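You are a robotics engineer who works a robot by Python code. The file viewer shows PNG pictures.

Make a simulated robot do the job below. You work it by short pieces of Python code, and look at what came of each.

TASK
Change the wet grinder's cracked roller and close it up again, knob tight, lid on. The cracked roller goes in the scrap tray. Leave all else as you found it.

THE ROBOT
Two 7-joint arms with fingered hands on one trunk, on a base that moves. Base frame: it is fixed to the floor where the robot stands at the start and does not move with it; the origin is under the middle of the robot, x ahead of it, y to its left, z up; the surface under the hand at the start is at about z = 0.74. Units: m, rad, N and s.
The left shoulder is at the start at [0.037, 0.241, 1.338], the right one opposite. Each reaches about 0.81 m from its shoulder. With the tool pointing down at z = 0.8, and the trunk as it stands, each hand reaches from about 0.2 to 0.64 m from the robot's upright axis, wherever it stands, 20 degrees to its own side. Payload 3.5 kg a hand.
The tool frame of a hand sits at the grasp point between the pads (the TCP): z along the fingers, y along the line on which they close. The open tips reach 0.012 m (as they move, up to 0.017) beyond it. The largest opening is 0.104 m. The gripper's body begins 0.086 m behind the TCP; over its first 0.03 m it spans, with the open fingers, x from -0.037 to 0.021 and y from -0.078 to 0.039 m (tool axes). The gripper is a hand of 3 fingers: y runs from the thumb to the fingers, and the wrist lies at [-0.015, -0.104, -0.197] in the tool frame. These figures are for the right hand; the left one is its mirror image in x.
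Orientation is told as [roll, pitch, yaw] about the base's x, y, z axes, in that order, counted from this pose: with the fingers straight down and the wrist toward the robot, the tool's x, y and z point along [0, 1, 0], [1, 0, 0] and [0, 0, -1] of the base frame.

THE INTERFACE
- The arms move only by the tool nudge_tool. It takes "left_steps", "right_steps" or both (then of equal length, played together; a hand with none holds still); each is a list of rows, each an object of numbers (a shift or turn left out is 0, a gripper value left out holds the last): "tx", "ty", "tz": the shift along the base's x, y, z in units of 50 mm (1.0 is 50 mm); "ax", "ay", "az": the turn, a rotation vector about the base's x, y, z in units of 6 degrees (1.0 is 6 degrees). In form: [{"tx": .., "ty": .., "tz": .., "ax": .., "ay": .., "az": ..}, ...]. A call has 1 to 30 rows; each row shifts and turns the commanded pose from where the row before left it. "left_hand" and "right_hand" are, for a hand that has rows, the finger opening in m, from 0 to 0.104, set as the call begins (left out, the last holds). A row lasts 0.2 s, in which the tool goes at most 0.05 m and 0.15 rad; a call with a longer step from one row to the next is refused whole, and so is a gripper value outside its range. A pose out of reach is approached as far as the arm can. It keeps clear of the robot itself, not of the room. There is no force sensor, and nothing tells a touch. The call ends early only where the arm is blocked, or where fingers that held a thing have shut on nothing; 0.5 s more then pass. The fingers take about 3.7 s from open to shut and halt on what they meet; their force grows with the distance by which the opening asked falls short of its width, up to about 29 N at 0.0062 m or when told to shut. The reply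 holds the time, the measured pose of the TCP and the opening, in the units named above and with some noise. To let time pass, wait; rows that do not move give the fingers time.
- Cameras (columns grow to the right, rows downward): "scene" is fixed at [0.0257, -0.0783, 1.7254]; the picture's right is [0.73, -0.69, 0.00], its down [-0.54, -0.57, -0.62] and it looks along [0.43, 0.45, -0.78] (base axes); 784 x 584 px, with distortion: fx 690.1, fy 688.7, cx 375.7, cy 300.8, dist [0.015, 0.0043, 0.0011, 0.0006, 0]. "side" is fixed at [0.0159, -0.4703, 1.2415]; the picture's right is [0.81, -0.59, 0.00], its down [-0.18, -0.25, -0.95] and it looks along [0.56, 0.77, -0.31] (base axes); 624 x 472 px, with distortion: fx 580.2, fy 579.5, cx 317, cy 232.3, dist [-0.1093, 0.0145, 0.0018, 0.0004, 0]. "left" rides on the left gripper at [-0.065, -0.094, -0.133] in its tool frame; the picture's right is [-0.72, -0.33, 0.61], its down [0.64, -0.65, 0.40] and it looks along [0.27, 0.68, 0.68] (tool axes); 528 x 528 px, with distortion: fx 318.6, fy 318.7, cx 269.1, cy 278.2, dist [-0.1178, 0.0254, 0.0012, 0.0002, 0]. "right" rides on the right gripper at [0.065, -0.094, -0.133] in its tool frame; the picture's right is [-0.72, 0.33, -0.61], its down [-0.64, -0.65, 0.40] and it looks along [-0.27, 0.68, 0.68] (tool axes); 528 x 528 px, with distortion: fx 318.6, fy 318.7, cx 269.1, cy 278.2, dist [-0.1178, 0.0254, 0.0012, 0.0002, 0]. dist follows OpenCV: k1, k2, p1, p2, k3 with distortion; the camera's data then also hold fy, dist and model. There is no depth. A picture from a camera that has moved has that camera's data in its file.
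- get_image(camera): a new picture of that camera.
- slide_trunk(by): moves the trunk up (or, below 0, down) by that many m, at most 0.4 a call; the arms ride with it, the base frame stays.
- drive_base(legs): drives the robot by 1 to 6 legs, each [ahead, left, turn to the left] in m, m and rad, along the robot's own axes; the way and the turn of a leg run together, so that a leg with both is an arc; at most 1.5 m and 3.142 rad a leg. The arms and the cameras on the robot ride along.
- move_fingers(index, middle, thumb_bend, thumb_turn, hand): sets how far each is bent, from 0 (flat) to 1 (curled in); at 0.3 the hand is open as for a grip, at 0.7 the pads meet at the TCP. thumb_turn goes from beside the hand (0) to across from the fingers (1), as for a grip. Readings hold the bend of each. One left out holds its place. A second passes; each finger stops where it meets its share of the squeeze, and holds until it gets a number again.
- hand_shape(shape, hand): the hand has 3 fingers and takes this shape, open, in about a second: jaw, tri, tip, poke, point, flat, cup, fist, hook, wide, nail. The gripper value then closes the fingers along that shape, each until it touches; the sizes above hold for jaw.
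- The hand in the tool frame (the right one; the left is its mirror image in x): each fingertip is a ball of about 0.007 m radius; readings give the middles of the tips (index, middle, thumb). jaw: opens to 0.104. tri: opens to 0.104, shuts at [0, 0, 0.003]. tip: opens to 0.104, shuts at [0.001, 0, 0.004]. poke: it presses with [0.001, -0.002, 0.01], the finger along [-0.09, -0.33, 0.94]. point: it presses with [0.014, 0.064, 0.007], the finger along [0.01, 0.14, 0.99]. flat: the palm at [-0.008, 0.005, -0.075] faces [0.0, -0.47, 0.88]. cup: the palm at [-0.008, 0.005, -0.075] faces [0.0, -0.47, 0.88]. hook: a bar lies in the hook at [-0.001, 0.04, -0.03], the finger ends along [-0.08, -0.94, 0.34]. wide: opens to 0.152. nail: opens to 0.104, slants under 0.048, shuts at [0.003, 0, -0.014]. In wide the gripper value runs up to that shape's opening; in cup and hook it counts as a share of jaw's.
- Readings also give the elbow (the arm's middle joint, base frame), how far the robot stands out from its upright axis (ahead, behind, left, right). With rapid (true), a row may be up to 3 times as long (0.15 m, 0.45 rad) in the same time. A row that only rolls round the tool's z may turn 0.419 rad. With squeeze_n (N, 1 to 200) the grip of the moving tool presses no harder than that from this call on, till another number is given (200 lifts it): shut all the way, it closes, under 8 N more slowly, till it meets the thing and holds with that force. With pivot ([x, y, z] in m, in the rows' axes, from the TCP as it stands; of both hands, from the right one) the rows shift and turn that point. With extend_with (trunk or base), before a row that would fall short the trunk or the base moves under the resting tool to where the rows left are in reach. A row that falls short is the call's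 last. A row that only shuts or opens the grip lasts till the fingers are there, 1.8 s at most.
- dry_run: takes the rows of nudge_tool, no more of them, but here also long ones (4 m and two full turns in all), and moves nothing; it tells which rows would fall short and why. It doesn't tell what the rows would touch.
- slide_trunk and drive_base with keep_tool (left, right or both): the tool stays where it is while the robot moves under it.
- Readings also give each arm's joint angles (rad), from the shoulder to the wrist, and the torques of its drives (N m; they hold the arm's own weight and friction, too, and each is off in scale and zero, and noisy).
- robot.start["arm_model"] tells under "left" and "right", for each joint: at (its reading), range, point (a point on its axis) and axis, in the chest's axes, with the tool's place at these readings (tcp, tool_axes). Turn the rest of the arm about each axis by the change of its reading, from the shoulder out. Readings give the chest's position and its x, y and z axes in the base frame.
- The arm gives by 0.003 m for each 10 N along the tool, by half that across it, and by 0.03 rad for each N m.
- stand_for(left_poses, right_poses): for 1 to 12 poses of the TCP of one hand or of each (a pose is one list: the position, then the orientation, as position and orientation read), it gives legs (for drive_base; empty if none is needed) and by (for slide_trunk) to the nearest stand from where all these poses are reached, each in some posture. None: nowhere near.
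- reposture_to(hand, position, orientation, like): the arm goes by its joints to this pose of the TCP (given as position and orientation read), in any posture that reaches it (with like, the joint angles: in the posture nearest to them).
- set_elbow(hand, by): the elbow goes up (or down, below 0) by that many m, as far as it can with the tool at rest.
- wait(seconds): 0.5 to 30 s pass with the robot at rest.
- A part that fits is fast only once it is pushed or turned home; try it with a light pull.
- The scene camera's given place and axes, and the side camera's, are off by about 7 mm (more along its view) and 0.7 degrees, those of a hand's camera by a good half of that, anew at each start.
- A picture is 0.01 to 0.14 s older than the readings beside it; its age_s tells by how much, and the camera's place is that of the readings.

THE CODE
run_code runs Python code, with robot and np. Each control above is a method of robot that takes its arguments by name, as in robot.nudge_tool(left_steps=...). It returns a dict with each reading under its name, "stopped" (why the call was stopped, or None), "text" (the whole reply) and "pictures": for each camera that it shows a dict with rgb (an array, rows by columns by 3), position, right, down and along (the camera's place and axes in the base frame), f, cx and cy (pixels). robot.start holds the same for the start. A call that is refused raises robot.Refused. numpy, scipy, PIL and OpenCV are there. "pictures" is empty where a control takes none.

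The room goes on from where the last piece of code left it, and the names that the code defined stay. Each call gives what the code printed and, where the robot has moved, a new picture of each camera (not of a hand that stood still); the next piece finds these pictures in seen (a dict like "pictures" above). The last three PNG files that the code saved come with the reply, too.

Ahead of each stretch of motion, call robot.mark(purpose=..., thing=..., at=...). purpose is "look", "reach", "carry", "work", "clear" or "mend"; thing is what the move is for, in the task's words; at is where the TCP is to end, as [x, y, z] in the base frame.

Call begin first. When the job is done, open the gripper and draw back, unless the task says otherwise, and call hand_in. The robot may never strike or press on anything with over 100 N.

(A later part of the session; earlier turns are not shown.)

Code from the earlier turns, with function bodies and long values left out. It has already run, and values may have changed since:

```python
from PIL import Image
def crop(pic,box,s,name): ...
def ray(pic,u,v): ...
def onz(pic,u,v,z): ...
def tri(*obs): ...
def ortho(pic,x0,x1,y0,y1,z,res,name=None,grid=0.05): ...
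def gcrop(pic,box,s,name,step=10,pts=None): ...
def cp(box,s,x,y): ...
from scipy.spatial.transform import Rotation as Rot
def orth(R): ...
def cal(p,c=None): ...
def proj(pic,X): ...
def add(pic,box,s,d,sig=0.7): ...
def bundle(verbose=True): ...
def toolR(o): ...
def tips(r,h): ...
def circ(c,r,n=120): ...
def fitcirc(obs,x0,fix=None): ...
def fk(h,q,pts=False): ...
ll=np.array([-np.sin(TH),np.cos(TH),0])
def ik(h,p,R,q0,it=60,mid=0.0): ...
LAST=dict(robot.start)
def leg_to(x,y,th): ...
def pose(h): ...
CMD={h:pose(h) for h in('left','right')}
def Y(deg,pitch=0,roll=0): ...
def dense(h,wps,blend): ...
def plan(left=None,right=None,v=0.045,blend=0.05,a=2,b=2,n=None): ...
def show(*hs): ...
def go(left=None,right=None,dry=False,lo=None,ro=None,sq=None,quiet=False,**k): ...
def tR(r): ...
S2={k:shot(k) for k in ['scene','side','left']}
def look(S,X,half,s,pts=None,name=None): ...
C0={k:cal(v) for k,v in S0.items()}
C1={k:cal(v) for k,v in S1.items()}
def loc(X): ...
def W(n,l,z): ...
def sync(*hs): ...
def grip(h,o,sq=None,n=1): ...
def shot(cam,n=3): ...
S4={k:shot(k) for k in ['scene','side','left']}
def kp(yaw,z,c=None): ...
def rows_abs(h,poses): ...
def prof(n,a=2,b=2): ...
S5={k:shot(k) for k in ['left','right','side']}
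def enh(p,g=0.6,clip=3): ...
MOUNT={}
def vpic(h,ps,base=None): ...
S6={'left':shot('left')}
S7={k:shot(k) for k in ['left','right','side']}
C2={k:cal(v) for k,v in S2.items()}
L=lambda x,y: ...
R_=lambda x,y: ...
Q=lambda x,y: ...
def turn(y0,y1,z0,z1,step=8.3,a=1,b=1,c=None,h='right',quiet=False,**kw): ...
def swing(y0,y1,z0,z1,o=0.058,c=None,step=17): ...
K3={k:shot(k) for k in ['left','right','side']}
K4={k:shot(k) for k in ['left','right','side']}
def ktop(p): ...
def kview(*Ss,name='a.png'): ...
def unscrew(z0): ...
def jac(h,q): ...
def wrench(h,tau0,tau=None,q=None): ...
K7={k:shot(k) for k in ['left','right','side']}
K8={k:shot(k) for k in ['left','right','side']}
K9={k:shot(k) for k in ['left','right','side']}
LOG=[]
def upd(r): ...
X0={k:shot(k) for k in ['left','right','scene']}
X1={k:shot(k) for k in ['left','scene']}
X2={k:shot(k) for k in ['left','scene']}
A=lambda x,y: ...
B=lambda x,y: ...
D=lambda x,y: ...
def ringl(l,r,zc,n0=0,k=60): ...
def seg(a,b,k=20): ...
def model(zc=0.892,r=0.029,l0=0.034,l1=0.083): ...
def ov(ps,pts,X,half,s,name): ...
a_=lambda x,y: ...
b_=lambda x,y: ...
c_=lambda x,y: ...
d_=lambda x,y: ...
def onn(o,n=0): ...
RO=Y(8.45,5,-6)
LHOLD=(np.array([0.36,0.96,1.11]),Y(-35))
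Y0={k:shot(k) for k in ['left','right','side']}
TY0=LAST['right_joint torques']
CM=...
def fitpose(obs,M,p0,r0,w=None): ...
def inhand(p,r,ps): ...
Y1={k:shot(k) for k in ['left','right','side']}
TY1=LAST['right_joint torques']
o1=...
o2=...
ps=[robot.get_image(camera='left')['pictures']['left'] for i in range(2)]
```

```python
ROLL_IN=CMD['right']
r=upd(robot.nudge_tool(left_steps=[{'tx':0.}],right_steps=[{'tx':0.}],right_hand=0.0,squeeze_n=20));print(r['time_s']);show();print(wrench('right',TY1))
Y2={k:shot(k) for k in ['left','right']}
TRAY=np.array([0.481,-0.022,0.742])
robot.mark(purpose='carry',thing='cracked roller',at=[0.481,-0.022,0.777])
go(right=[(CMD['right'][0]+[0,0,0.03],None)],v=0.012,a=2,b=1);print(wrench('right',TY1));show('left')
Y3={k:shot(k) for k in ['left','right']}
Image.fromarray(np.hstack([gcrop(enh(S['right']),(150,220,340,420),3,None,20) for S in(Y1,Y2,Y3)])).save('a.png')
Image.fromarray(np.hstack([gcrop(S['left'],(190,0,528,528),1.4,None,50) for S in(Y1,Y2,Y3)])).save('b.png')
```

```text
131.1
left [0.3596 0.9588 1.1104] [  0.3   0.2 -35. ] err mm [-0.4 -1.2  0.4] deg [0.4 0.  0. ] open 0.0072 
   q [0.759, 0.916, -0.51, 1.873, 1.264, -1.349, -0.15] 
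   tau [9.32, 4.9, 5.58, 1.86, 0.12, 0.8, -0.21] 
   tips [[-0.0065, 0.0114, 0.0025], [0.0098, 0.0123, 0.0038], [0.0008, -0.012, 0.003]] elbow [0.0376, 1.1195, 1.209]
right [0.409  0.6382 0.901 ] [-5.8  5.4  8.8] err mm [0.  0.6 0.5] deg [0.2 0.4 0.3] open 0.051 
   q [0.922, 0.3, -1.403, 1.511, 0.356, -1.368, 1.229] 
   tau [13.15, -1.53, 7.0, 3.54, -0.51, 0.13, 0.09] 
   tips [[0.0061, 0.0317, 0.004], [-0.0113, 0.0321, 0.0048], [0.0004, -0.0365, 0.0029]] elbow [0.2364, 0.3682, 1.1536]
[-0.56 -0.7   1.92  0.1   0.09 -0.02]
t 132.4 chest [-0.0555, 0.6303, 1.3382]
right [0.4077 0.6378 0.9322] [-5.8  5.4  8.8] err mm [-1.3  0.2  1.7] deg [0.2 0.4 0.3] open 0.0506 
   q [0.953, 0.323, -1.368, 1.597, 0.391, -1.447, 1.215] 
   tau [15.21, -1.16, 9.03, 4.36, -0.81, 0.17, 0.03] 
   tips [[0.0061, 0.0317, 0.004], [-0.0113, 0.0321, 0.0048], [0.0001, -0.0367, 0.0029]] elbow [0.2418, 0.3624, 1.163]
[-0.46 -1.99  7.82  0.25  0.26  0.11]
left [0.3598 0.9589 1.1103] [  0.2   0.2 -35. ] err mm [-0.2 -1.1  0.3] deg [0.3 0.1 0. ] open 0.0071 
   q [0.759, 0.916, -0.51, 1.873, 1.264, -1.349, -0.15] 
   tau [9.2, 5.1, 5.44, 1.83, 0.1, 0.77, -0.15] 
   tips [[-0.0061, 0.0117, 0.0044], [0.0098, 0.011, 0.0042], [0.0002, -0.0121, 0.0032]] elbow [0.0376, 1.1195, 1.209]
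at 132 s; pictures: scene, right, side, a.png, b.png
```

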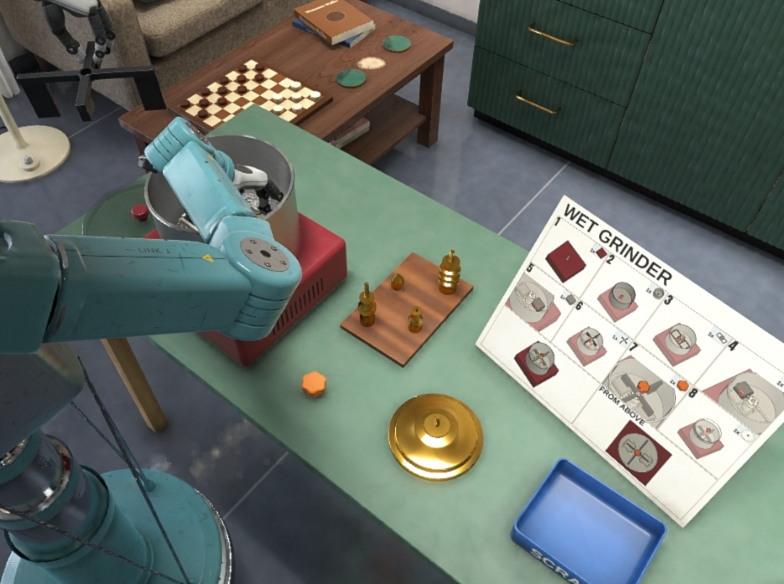

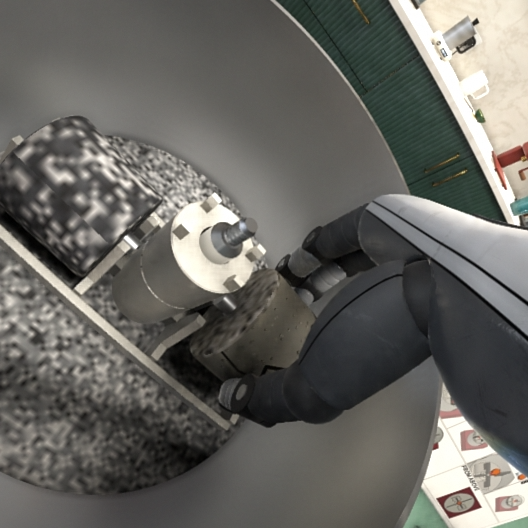

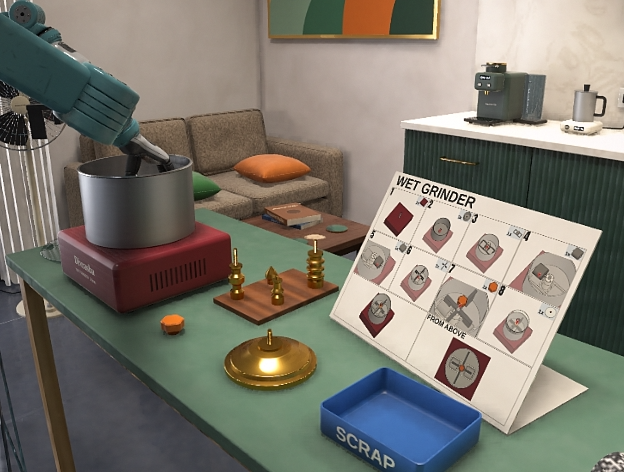

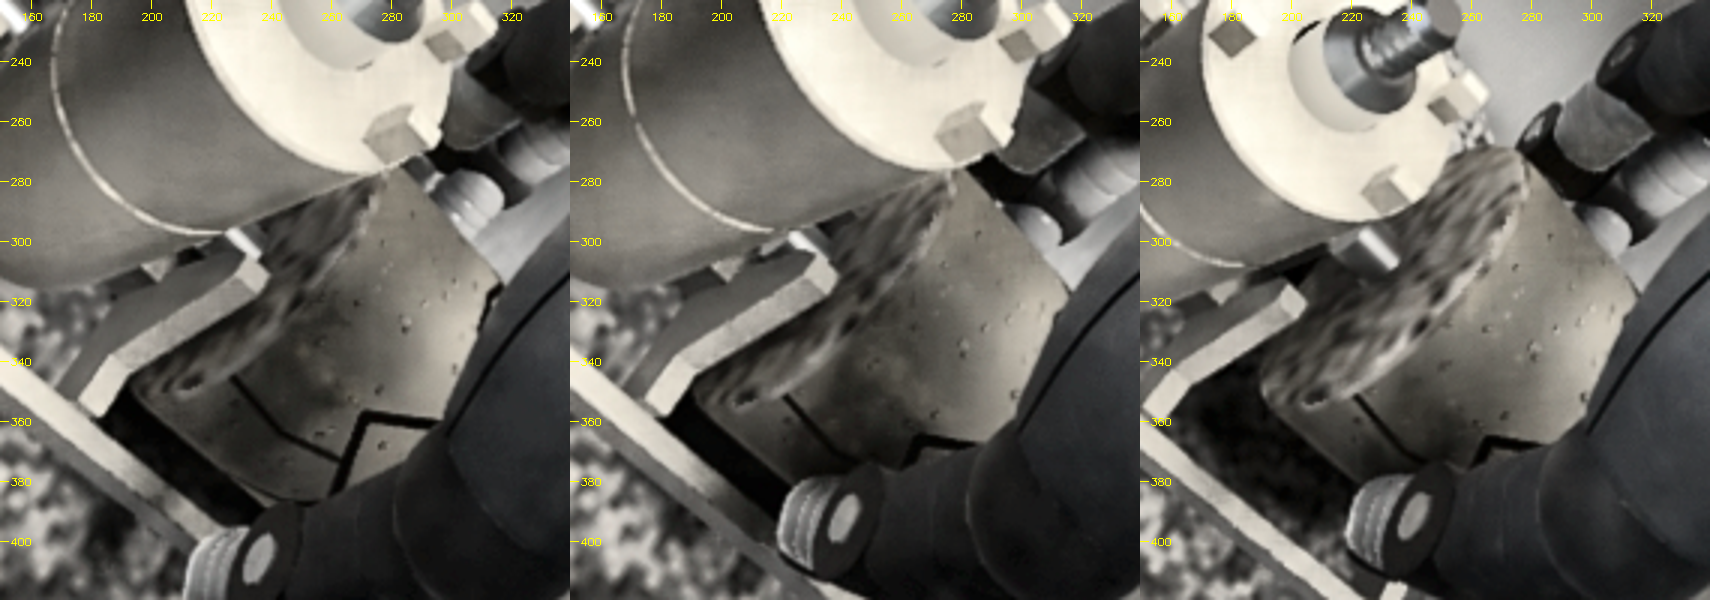

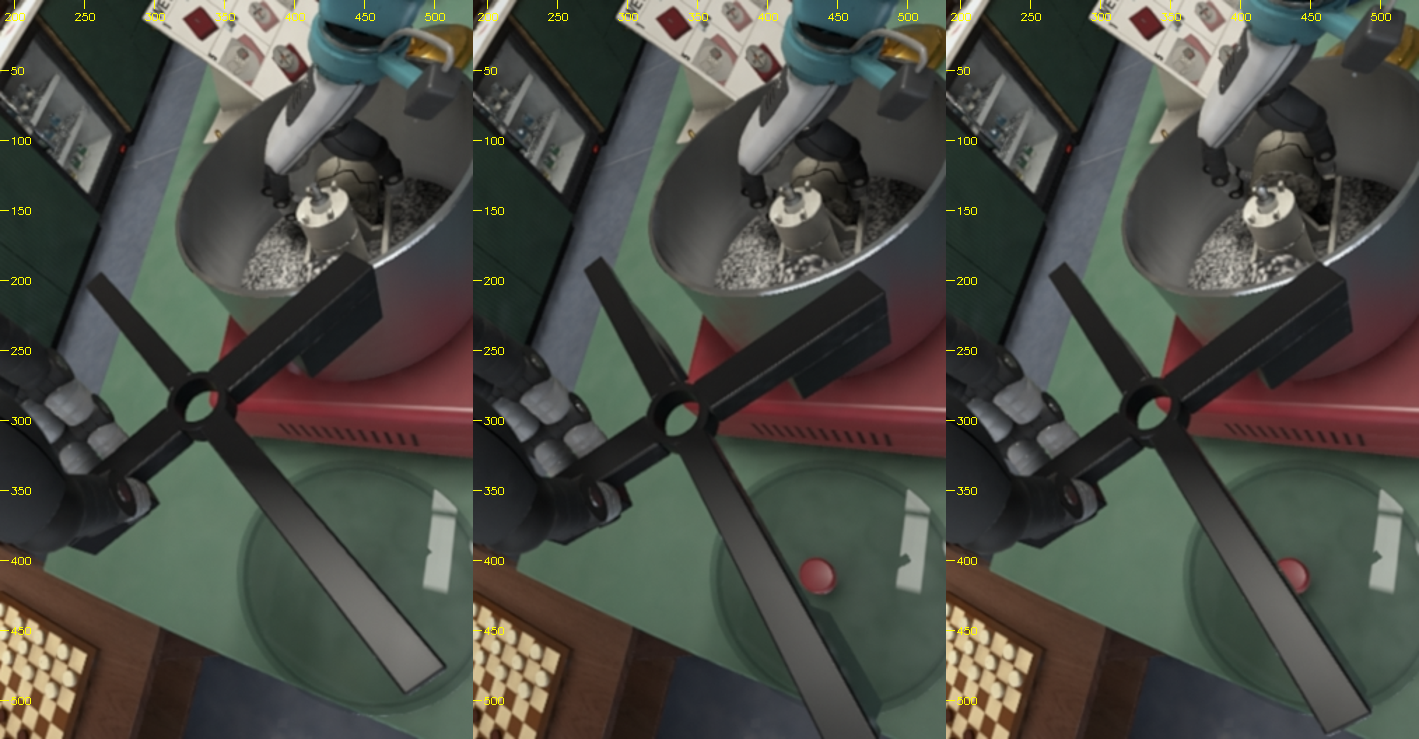

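```python
E=lambda x,y:(C2['right'],*cp((375,380),10,x,y));F=lambda x,y:(C0['right'],*cp((180,330),4,x,y))
cs=[onz(*E(*q),0.746) for q in[(212,180),(150,460),(358,682)]];print(cs,onz(*F(318,596),0.746))
print('board dirs',[np.degrees(np.arctan2(*(cs[i]-cs[1])[1::-1])) for i in(0,2)],(cs[0]+cs[2])/2)
print('roller centre',tri(E(425,412),F(366,487)))
tc=[onz(C1['scene'],*q,0.787) for q in[(561,457),(669,524),(510,531)]];print(tc,(tc[1]+tc[2])/2)
print(robot.stand_for(right_poses=[[0.481,-0.022,0.777,-0.1,0.087,0.147],[0.57,-0.28,0.785,-0.1,0.087,-0.2]])['text'])
for lr in(-0.55,-0.62,-0.7):
    ch=np.array(LAST['chest position'])+lr*ll;CHn=np.array(LAST['chest axes']).T
    for p,r in[([0.481,-0.022,0.777],RO),([0.57,-0.28,0.785],Y(-12,5,-6))]:
        print(lr,ik('right',CHn.T@(np.array(p)-ch),CHn.T@tR(r),LAST['right_joint angles'],100))
```

```text
[array([ 0.6319, -0.2516,  0.746 ]), array([ 0.5556, -0.2209,  0.746 ]), array([ 0.5251, -0.3075,  0.746 ])] [ 0.5309 -0.309   0.746 ]
board dirs [np.float64(-21.892867738192276), np.float64(-109.45183025435628)] [ 0.5785 -0.2795  0.746 ]
roller centre (array([ 0.5816, -0.2946,  0.7753]), [0.0013, 0.0013])
[array([0.5335, 0.0676, 0.787 ]), array([ 0.5636, -0.0952,  0.787 ]), array([0.3933, 0.0463, 0.787 ])] [ 0.4785 -0.0244  0.787 ]
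legs: [[0.075, -0.375, 0.0]]
by: -0.2
-0.55 (array([ 0.7205,  0.4983, -1.4518,  1.3578,  0.194 , -0.9686,  1.2787]), True)
-0.55 (array([ 0.7758,  0.7504, -1.3298,  0.9341,  0.5899, -0.6009,  1.0313]), True)
-0.62 (array([ 0.7361,  0.3146, -1.4737,  1.2589,  0.1726, -1.0494,  1.3163]), True)
-0.62 (array([ 0.7573,  0.6919, -1.316 ,  1.0837,  0.4296, -0.772 ,  1.2061]), True)
-0.7 (array([ 0.7535,  0.0709, -1.4952,  1.0487,  0.1634, -1.0799,  1.3431]), True)
-0.7 (array([ 0.7579,  0.5706, -1.3263,  1.1505,  0.3299, -0.9354,  1.3236]), True)
at 132 s; pictures: scene, side
```

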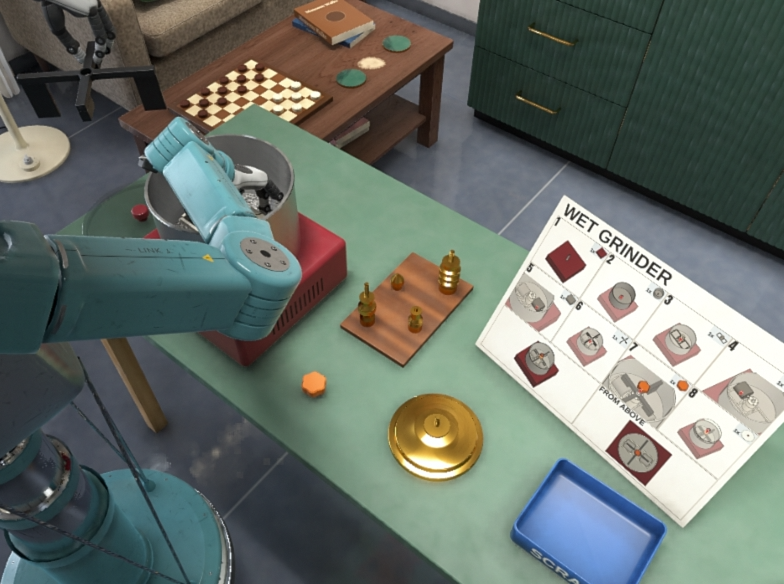

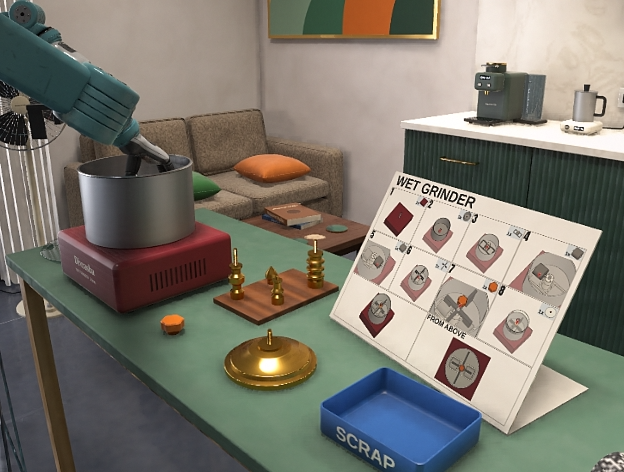

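```python
BASE1=list(LAST['robot x, y, heading'])
def drive(lg):
    b0=np.array(LAST['robot x, y, heading']);r=upd(robot.drive_base(legs=[lg]));b1=np.array(LAST['robot x, y, heading'])
    Rz=Rot.from_euler('z',b1[2]-b0[2])
    for h in CMD: CMD[h]=(Rz.apply(CMD[h][0]-np.r_[b0[:2],0])+np.r_[b1[:2],0],Rz*CMD[h][1])
    print('t',r['time_s'],b0,b1);sync();show()
go(right=[(W(0,-0.056,1.065),None)],v=0.035,a=2,b=1)
drive([0.0,-0.62,0.0])
Z0={k:shot(k) for k in ['left','right','side']}
gcrop(enh(Z0['right']),(100,330,400,528),4,'a.png',20);
```

```text
t 134.1 chest [-0.055, 0.631, 1.3385]
right [0.4085 0.6371 1.0648] [-5.8  5.4  8.8] err mm [-0.   0.1 -0.2] deg [0.2 0.4 0.3] open 0.0502 
   q [1.147, 0.342, -1.23, 1.81, 0.6, -1.744, 1.175] 
   tau [16.03, -1.82, 9.37, 2.95, -0.94, 0.22, 0.07] 
   tips [[0.0061, 0.0317, 0.004], [-0.0102, 0.0327, 0.0046], [-0.0003, -0.0361, 0.0032]] elbow [0.2729, 0.3608, 1.213]
t 137.7 [-0.0734  0.6268  0.147 ] [0.025  0.0213 0.165 ]
sync left [0.4502 0.3607 1.111 ] [-2.2 -1.6  1. ]
sync right [0.503  0.0388 1.065 ] [-3.7 -1.4  0. ]
left [0.4508 0.3624 1.1104] [  0.2   0.2 -34.3] err mm [ 0.6  1.7 -0.6] deg [ 0.3  0.  -0.4] open 0.0071 
   q [0.759, 0.916, -0.51, 1.873, 1.264, -1.349, -0.15] 
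   tau [8.89, 5.44, 5.51, 1.81, 0.21, 0.84, -0.22] 
   tips [[-0.0061, 0.0117, 0.0044], [0.01, 0.0111, 0.0029], [0.0002, -0.0121, 0.0032]] elbow [0.1246, 0.5178, 1.2019]
right [0.5031 0.0412 1.064 ] [-6.2  5.   9.5] err mm [ 0.1  2.4 -1. ] deg [-0.2 -0.  -0. ] open 0.0504 
   q [1.148, 0.34, -1.236, 1.81, 0.593, -1.745, 1.176] 
   tau [15.78, -1.7, 9.49, 3.11, -0.95, 0.16, 0.08] 
   tips [[0.0061, 0.0317, 0.004], [-0.0095, 0.0324, 0.004], [0.0015, -0.0361, 0.0025]] elbow [0.3739, -0.238, 1.2146]
at 138 s; pictures: scene, right, left, side, a.png
```

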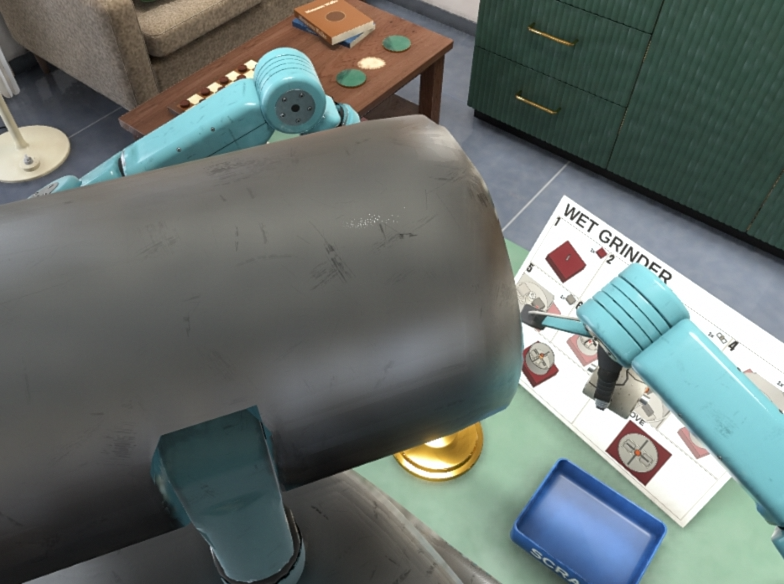

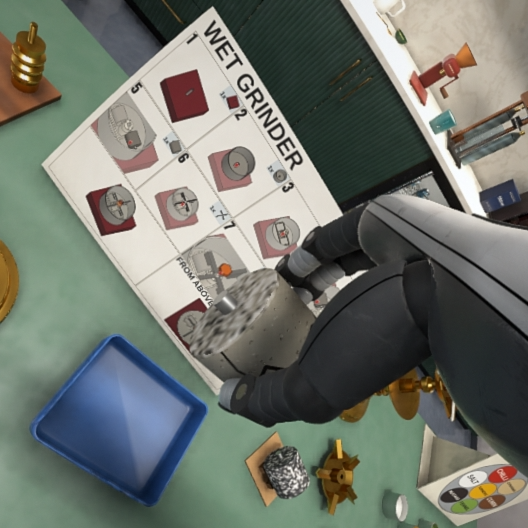

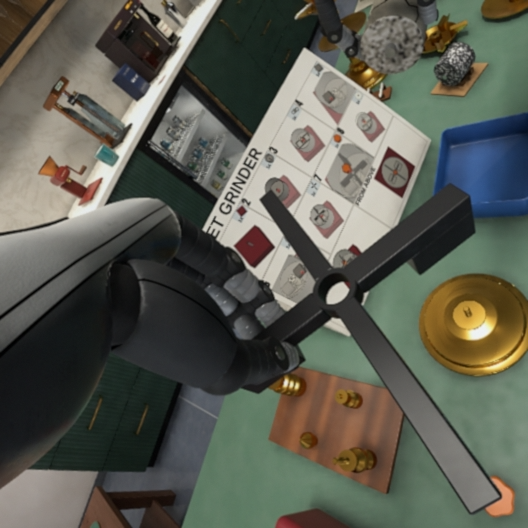

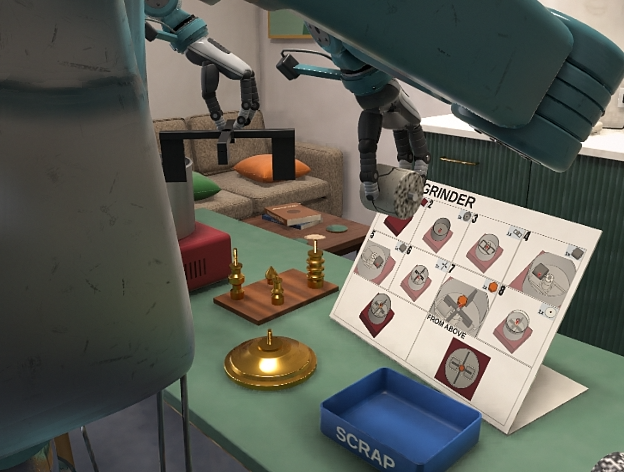

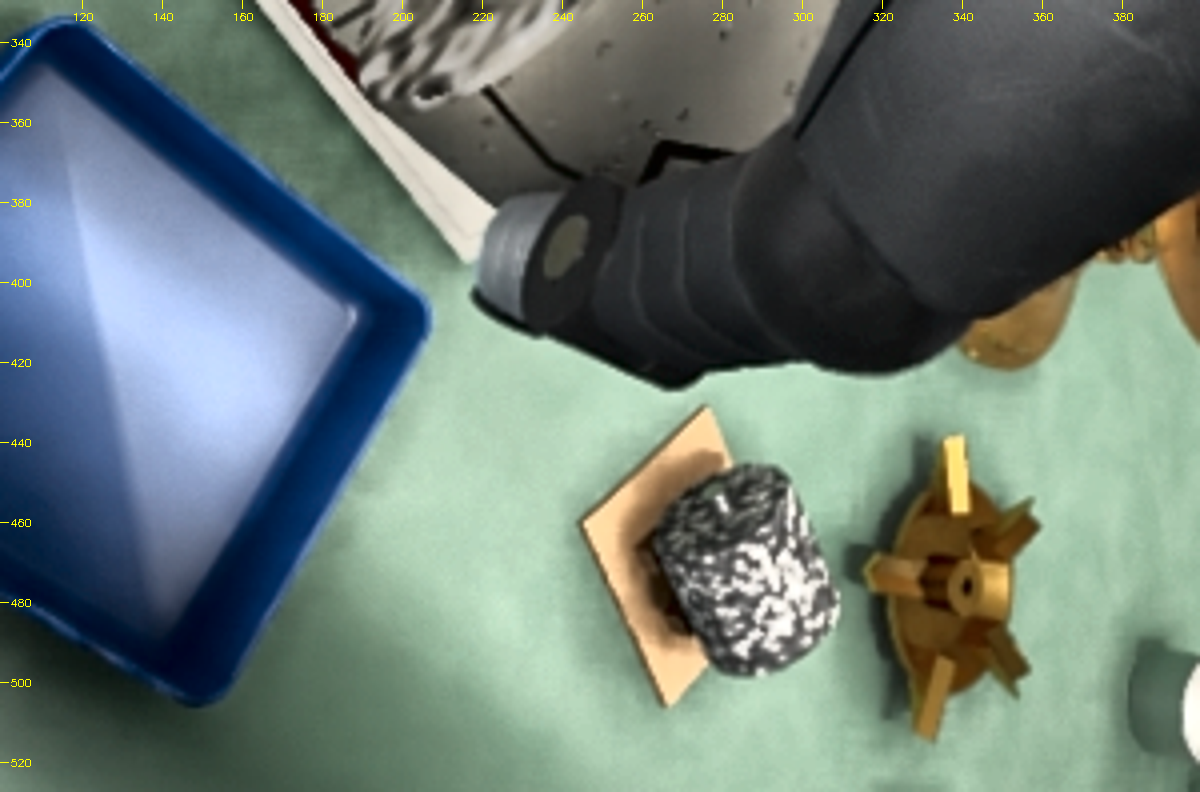

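```python
CMD['left']=(CMD['left'][0],Y(-34.2));CMD['right']=(CMD['right'][0],Y(9.3,5,-6))
go(right=[([0.480,-0.02,0.86],None),([0.480,-0.02,0.7765],None)],b=4,v=0.04)
Z1={k:shot(k) for k in ['left','right','side']};TZ1=LAST['right_joint torques']
look(Z1,[0.48,-0.02,0.78],0.07,560,name='a.png');
```

```text
t 140.3 chest [0.0389, 0.0257, 1.3374]
right [ 0.4804 -0.019   0.7763] [-6.2  5.   9.5] err mm [ 0.4  1.  -0.2] deg [-0.2 -0.   0.2] open 0.0504 
   q [0.721, 0.354, -1.468, 1.306, 0.159, -1.054, 1.314] 
   tau [11.08, -0.82, 6.09, 3.42, -0.57, 0.14, 0.06] 
   tips [[0.0061, 0.0317, 0.004], [-0.0095, 0.0324, 0.004], [0.0015, -0.0361, 0.0025]] elbow [0.2941, -0.2561, 1.1098]
left box (432, 117, 526, 211) scale 5.957446808510638
right box (135, 201, 399, 465) scale 2.121212121212121
side box (343, 359, 451, 467) scale 5.185185185185185
at 140 s; pictures: scene, right, side, a.png
```

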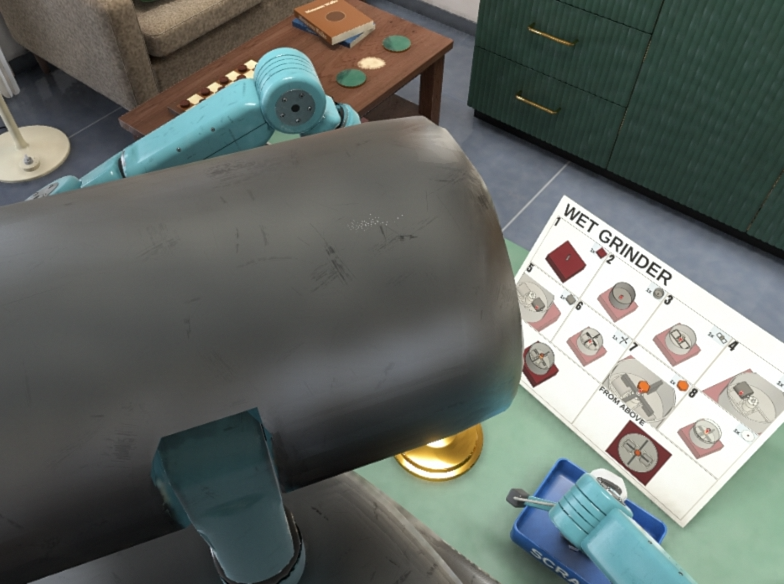

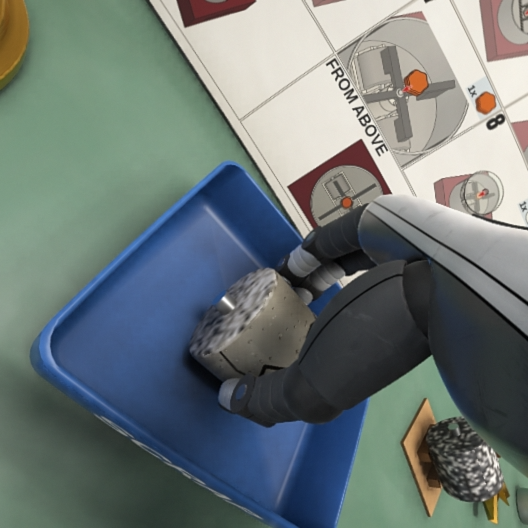

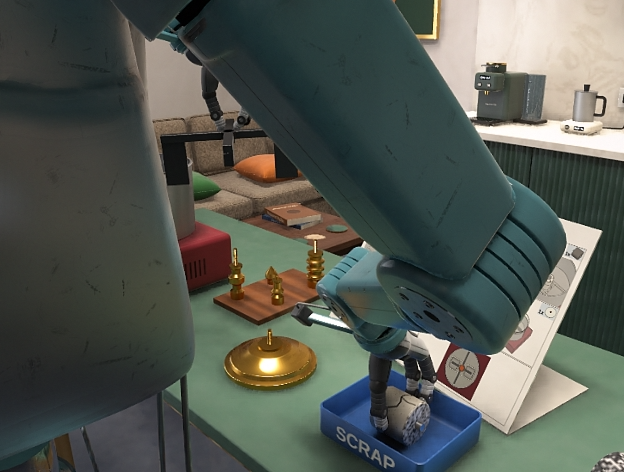

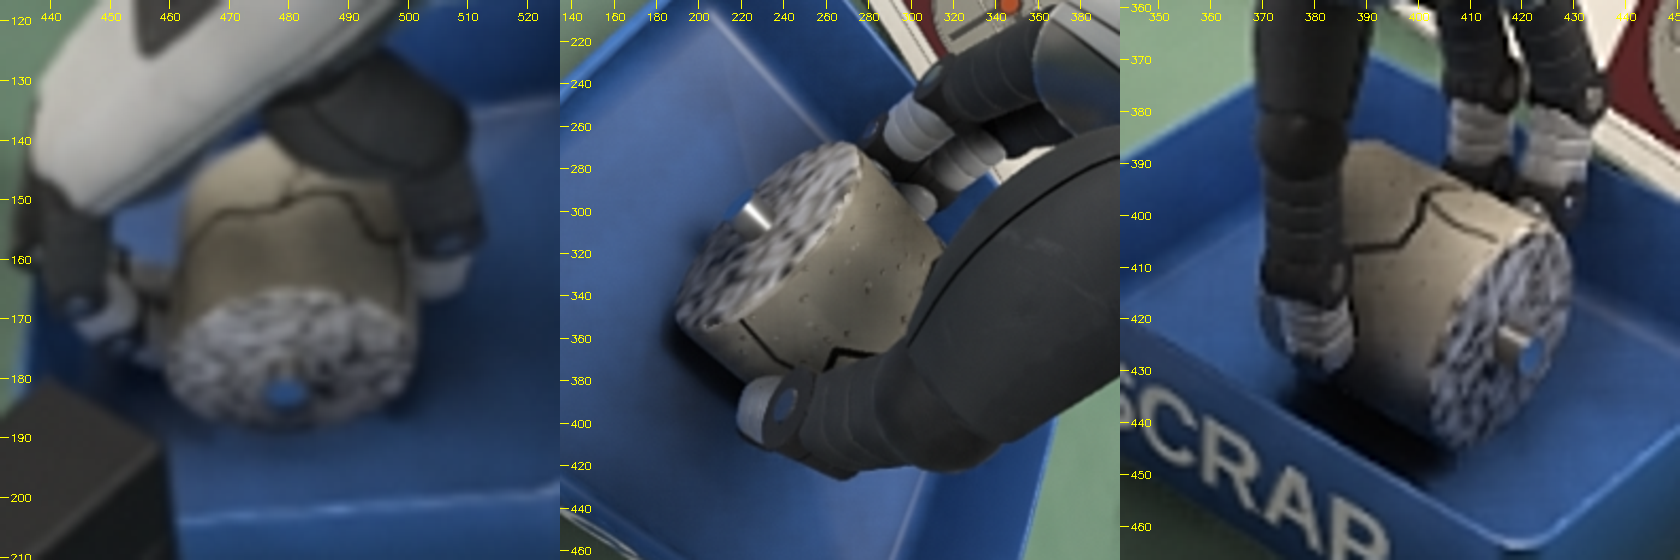

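```python
robot.mark(purpose='clear',thing='cracked roller',at=[0.48,-0.02,0.85])
grip('right',0.076);print(wrench('right',LAST['right_joint torques'],TZ1))
def rmodel(c,yaw,roll=0,r=0.029,hl=0.0275,k=48):
    R=Y(yaw,0,roll);a=np.linspace(0,2*np.pi,k,endpoint=False)
    P_=[np.stack([r*np.cos(a),np.full(k,s*hl),r*np.sin(a)],1) for s in(-1,1)]+[seg([0,s*hl,0],[0,s*(hl+.008),0],4) for s in(-1,1)]
    return np.array(c)+R.apply(np.vstack(P_))
NR=np.array([0.58,-0.285,0.78])
ov([Z0['right'],Z0['left'],Z1['right'],S2['right']],rmodel(NR,-20),NR,0.07,650,'a.png')
```

```text
t 141.5
right [ 0.4799 -0.0198  0.7767] [-6.2  5.   9.5] err mm [-0.1  0.2  0.2] deg [-0.2 -0.   0.2] open 0.0771 
   q [0.717, 0.354, -1.468, 1.304, 0.157, -1.054, 1.316] 
   tau [11.46, 0.47, 5.93, 3.63, -0.82, 0.12, 0.1] 
   tips [[0.0058, 0.0449, 0.0035], [-0.0105, 0.0435, 0.0042], [0.0002, -0.0468, 0.0033]] elbow [0.2925, -0.2584, 1.1112]
[-0.09  0.98 -0.61 -0.16  0.14 -0.04]
c box (243, 427, 331, 515) scale 7.386363636363637
c box (416, 25, 492, 101) scale 8.552631578947368
c box (389, 383, 537, 531) scale 4.391891891891892
c box (385, 389, 447, 451) scale 10.483870967741936
at 141 s; pictures: scene, right, side, a.png
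```

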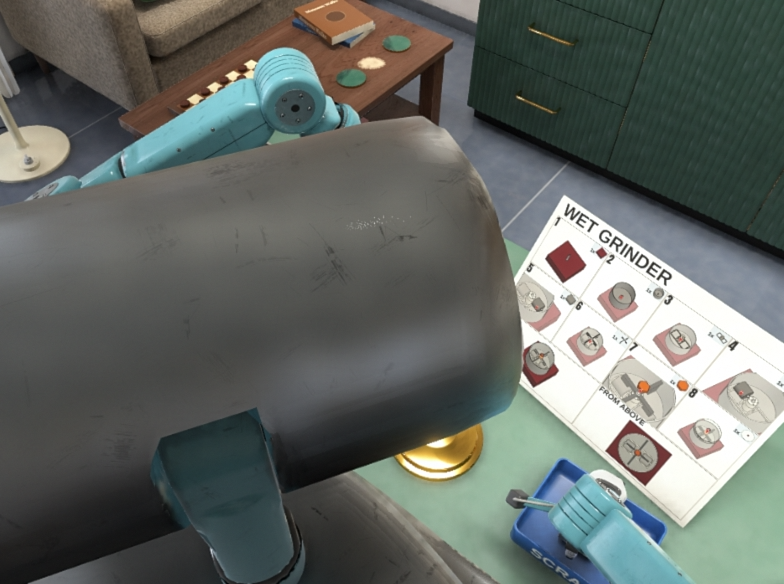

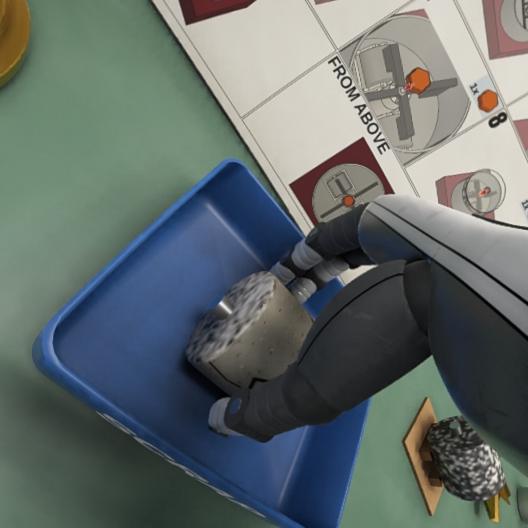

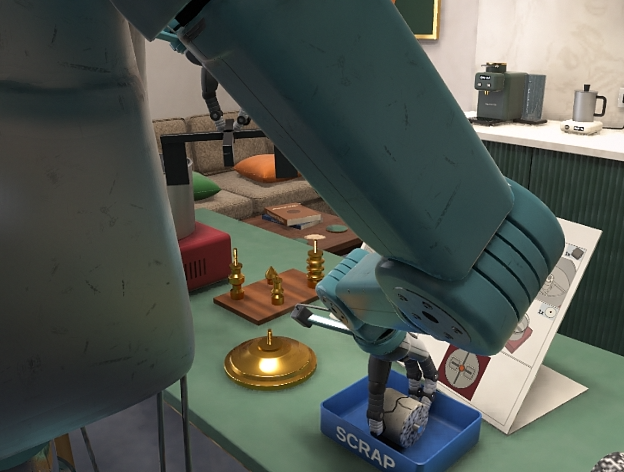

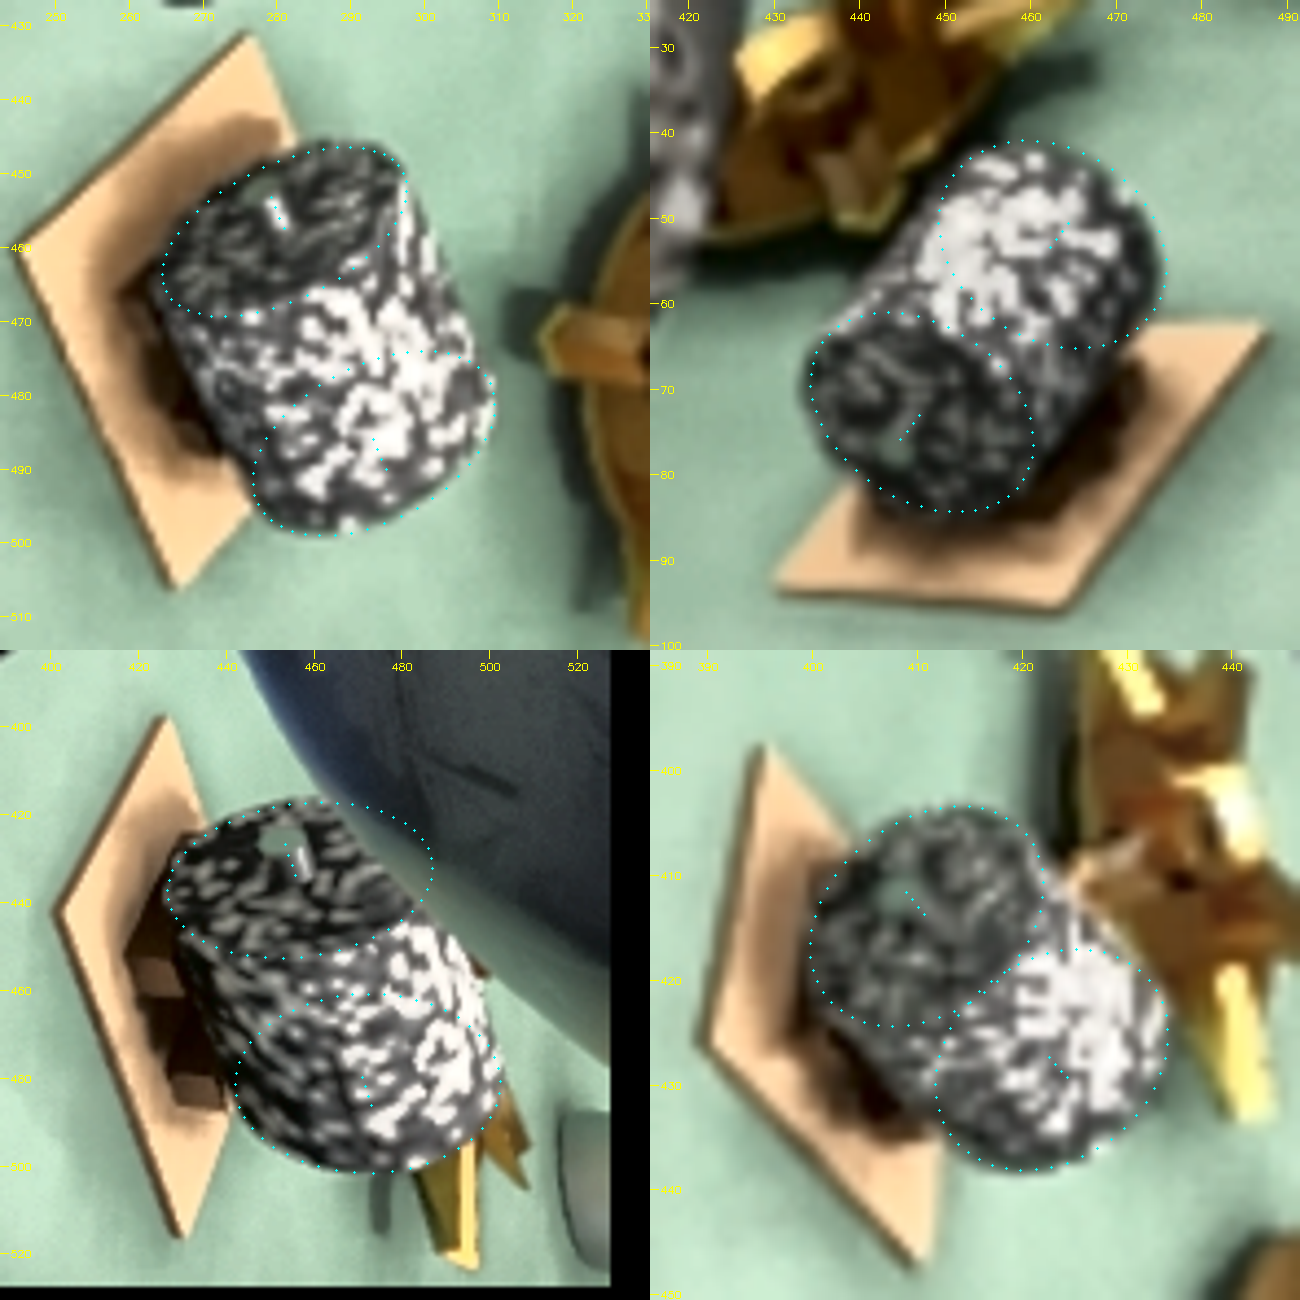

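```python
NR=np.array([0.5802,-0.2842,0.78]);NO=Y(-20,5,-6)
NG=NR+Y(-20).apply([0.001,0.004,0.0022])
robot.mark(purpose='reach',thing='new roller',at=list(map(float,NG)))
RW=[([0.48,-0.02,0.875],None),([NG[0],NG[1],0.875],NO),(NG+[0,0,0.045],NO)]
print(robot.dry_run(right_steps=rows_abs('right',[(RW[0][0]+np.zeros(3),CMD['right'][1]),(np.array(RW[1][0]),NO),(NG,NO)]))['text'])
go(right=RW,blend=0.045,v=0.04)
Z2={k:shot(k) for k in ['left','right','side']}
look({k:enh(v) for k,v in Z2.items()},NR,0.07,560,name='a.png',pts=rmodel(NR,-20));
```

```text
every row is in reach
right fingertips at the last pose, as now bent (base frame): [[0.626, -0.29, 0.774], [0.619, -0.306, 0.776], [0.538, -0.265, 0.783]]
t 144.5 chest [0.0388, 0.0257, 1.3375]
right [ 0.5828 -0.2789  0.8283] [ -6.1   5.  -19.8] err mm [0.3 1.9 1.1] deg [-0.1  0.1  0.2] open 0.0771 
   q [0.78, 0.768, -1.244, 1.227, 0.461, -0.962, 1.269] 
   tau [11.09, 7.31, 6.38, 2.43, -0.53, 0.02, 0.1] 
   tips [[0.0058, 0.0449, 0.0035], [-0.0103, 0.0451, 0.004], [0.0, -0.0453, 0.003]] elbow [0.2939, -0.3702, 1.17]
left box (415, 26, 491, 102) scale 7.368421052631579
right box (114, 242, 330, 458) scale 2.5925925925925926
side box (560, 427, 694, 561) scale 4.17910447761194
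at 145 s; pictures: scene, right, side, a.png
```

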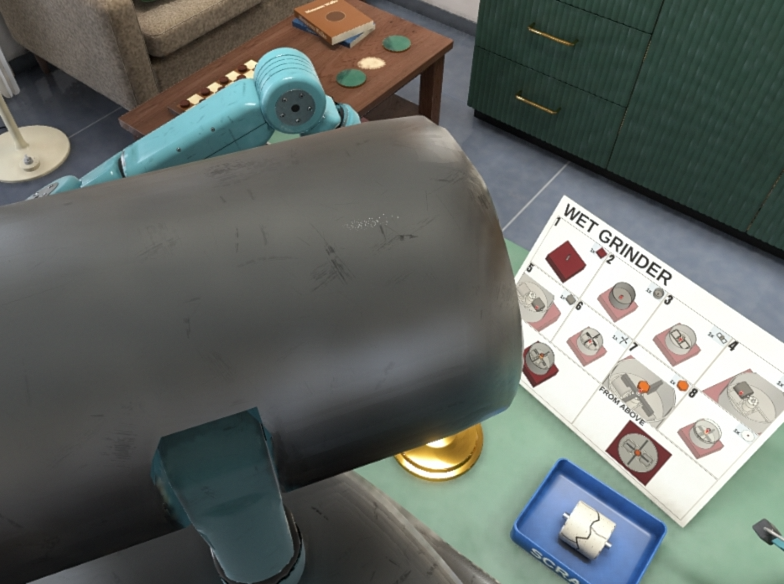

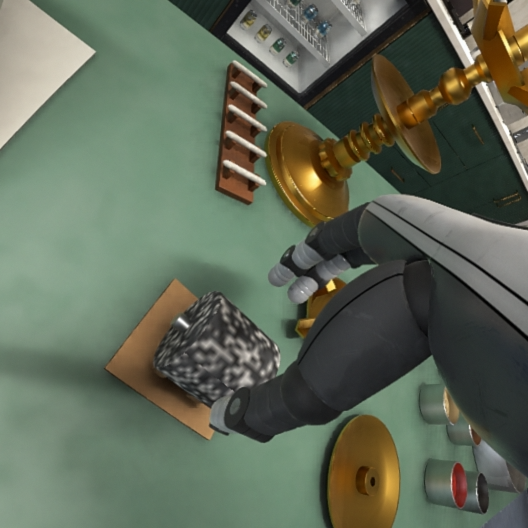

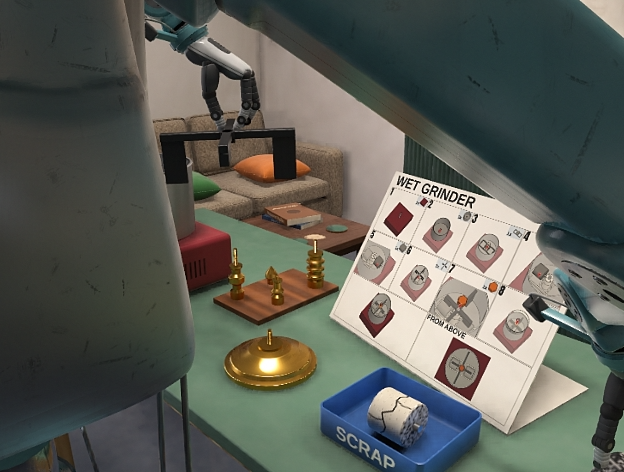

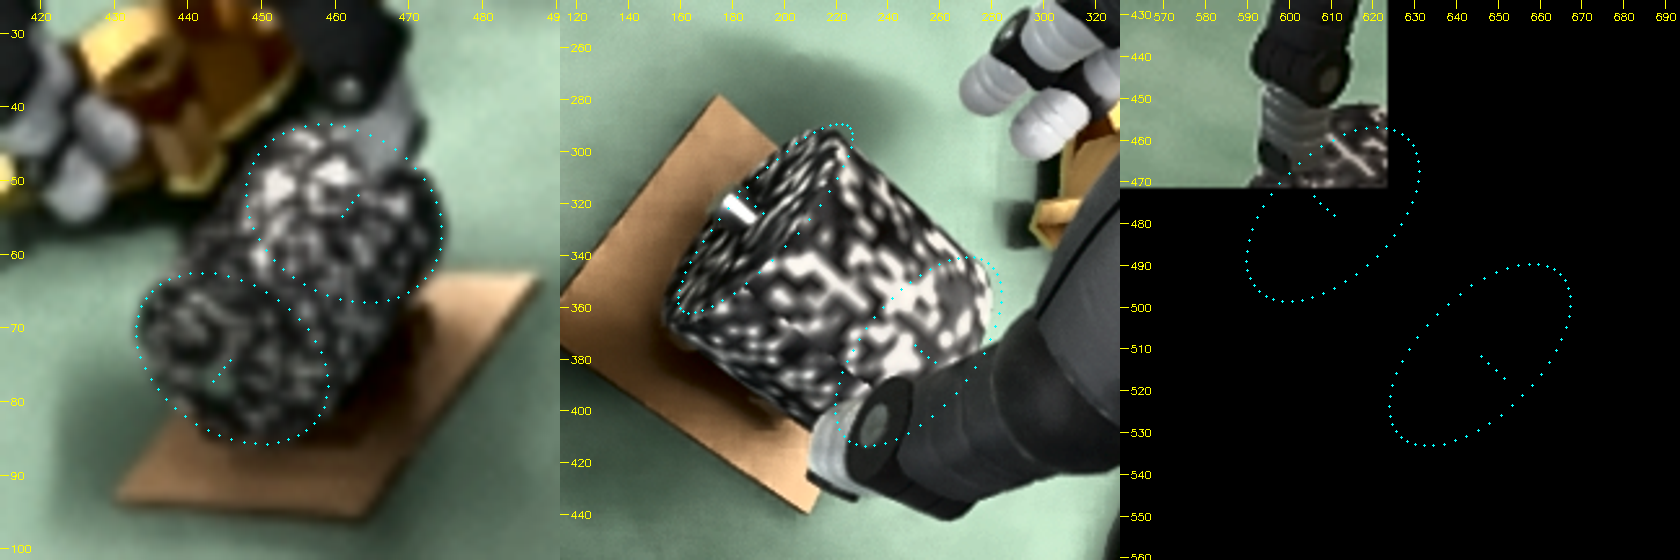

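```python
V=[(Z0['right'],(243,427),7.386),(Z0['left'],(416,25),8.553),(Z1['right'],(389,383),4.392),(S2['right'],(385,389),10.484),(Z2['left'],(415,26),7.368),(Z2['right'],(114,242),2.593)]
def vv(i,x,y,use_cmd=False):
    p=V[i][0]
    if use_cmd and 'cmd' in p and i>=2: p=vpic(p['cam'],p['cmd'],p)
    return (cal(p),*cp(V[i][1],V[i][2],x,y))
# mount refined over all shots in free air
allp=[S[h] for S in(S4,S5,S6,S7,K3,K4,K7,K8,K9,X0,X2,Y0,Y1,Y2,Y3,Z1,Z2) for h in('left','right') if h in S]
for h in('left','right'):
    ps=[p for p in allp if p['cam']==h]
    t=np.array([tR(p['cmd'][1]).T@(p['position']-p['cmd'][0]) for p in ps]);rr=Rot.from_matrix([orth(tR(p['cmd'][1]).T@np.array([p['right'],p['down'],p['along']]).T) for p in ps])
    MOUNT[h]=(t.mean(0),rr.mean().as_matrix());print(h,t.mean(0),t.std(0),np.degrees((rr*rr.mean().inv()).as_rotvec().std(0)),t[-1],np.degrees((rr[-1]*rr.mean().inv()).as_rotvec()))
for u in(False,True):
    X,e=tri(vv(0,266,190,u),vv(1,247,445,u),vv(2,283,188,u),vv(4,220,382,u),vv(5,163,204,u));print('pin',X,X-Y(-20).apply([0,.0358,0]),e)
    print('far-left',tri(vv(0,248,32,u),vv(1,125,587,u),vv(2,166,65,u),vv(4,117,497,u),vv(5,160,94,u)))
    print('near-left',tri(vv(0,19,252,u),vv(1,412,606,u),vv(2,62,262,u),vv(4,365,512,u),(vv(5,0,0,u)[0],106,368.5)))
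    print('near-right',tri(vv(0,178,590,u),vv(1,620,324,u),vv(2,183,588,u),vv(4,540,273,u),vv(5,249,513,u)))
```

```text
left [-0.0655 -0.0937 -0.1331] [0.001  0.0007 0.001 ] [0.0849 0.0817 0.0712] [-0.0654 -0.0932 -0.1316] [0.091  0.124  0.1566]
right [ 0.0654 -0.0937 -0.1325] [0.0007 0.0012 0.0009] [0.165  0.1565 0.2121] [ 0.0667 -0.0937 -0.1322] [-0.079   0.0309 -0.1222]
pin [ 0.5899 -0.2469  0.7821] [ 0.5776 -0.2805  0.7821] [0.0015, 0.0015, 0.0008, 0.0008, 0.0025]
far-left (array([ 0.6307, -0.2513,  0.7456]), [0.0012, 0.0017, 0.0004, 0.002, 0.0011])
near-left (array([ 0.5552, -0.2259,  0.7459]), [0.0005, 0.002, 0.0008, 0.0018, 0.0011])
near-right (array([ 0.5264, -0.3099,  0.7464]), [0.0006, 0.001, 0.0012, 0.0016, 0.0008])
pin [ 0.5905 -0.2487  0.7815] [ 0.5782 -0.2823  0.7815] [0.0014, 0.0015, 0.0013, 0.0027, 0.0035]
far-left (array([ 0.6317, -0.2534,  0.7446]), [0.0017, 0.0019, 0.0013, 0.0036, 0.0021])
near-left (array([ 0.5555, -0.2272,  0.7456]), [0.0013, 0.0024, 0.0019, 0.0038, 0.0021])
near-right (array([ 0.5264, -0.3111,  0.7466]), [0.001, 0.0014, 0.0026, 0.0038, 0.0015])
at 145 s; pictures: none, as the robot has not moved
```

```python
NR=np.array([0.5775,-0.2823,0.7805]);NO=Y(-19,5,-6);NG=NR+Y(-19).apply([0.0015,0.004,0.002])
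sync('right')
go(right=[(NG,NO)],v=0.018,a=1,b=2);TZ3=LAST['right_joint torques']
Z3={k:shot(k) for k in ['right']}
grip('right',0.0,20);print(wrench('right',TZ3))
Z4={k:shot(k) for k in ['right','left']}
Image.fromarray(np.hstack([gcrop(enh(S['right']),(170,250,330,410),3.5,None,20) for S in(Z3,Z4,Z0)])).save('a.png')
```

```text
sync right [ 0.5823 -0.2807  0.8272] [-0.3  0.   0. ]
t 145.8 chest [0.0388, 0.0257, 1.3376]
right [ 0.5811 -0.2769  0.7816] [ -6.1   5.  -19. ] err mm [ 0.9  2.1 -0.9] deg [-0.1  0.1 -0. ] open 0.0771 
   q [0.757, 0.663, -1.292, 1.021, 0.429, -0.82, 1.286] 
   tau [11.29, 6.79, 5.51, 2.04, -0.46, 0.05, 0.12] 
   tips [[0.0058, 0.0449, 0.0035], [-0.0103, 0.0451, 0.004], [0.0, -0.0453, 0.003]] elbow [0.2947, -0.3404, 1.1526]
t 147.5
right [ 0.581  -0.2773  0.7812] [ -6.1   5.2 -18.9] err mm [ 0.8  1.7 -1.3] deg [0.  0.2 0.1] open 0.052 
   q [0.757, 0.663, -1.292, 1.019, 0.431, -0.82, 1.283] 
   tau [12.26, 6.01, 5.6, 1.47, -0.32, 0.12, 0.06] 
   tips [[0.0058, 0.0319, 0.0043], [-0.0112, 0.0328, 0.0044], [-0.0002, -0.036, 0.0032]] elbow [0.2947, -0.3404, 1.1526]
[ 1.49  0.11 -0.79 -0.01  0.22  0.01]
at 148 s; pictures: scene, right, side, a.png
```

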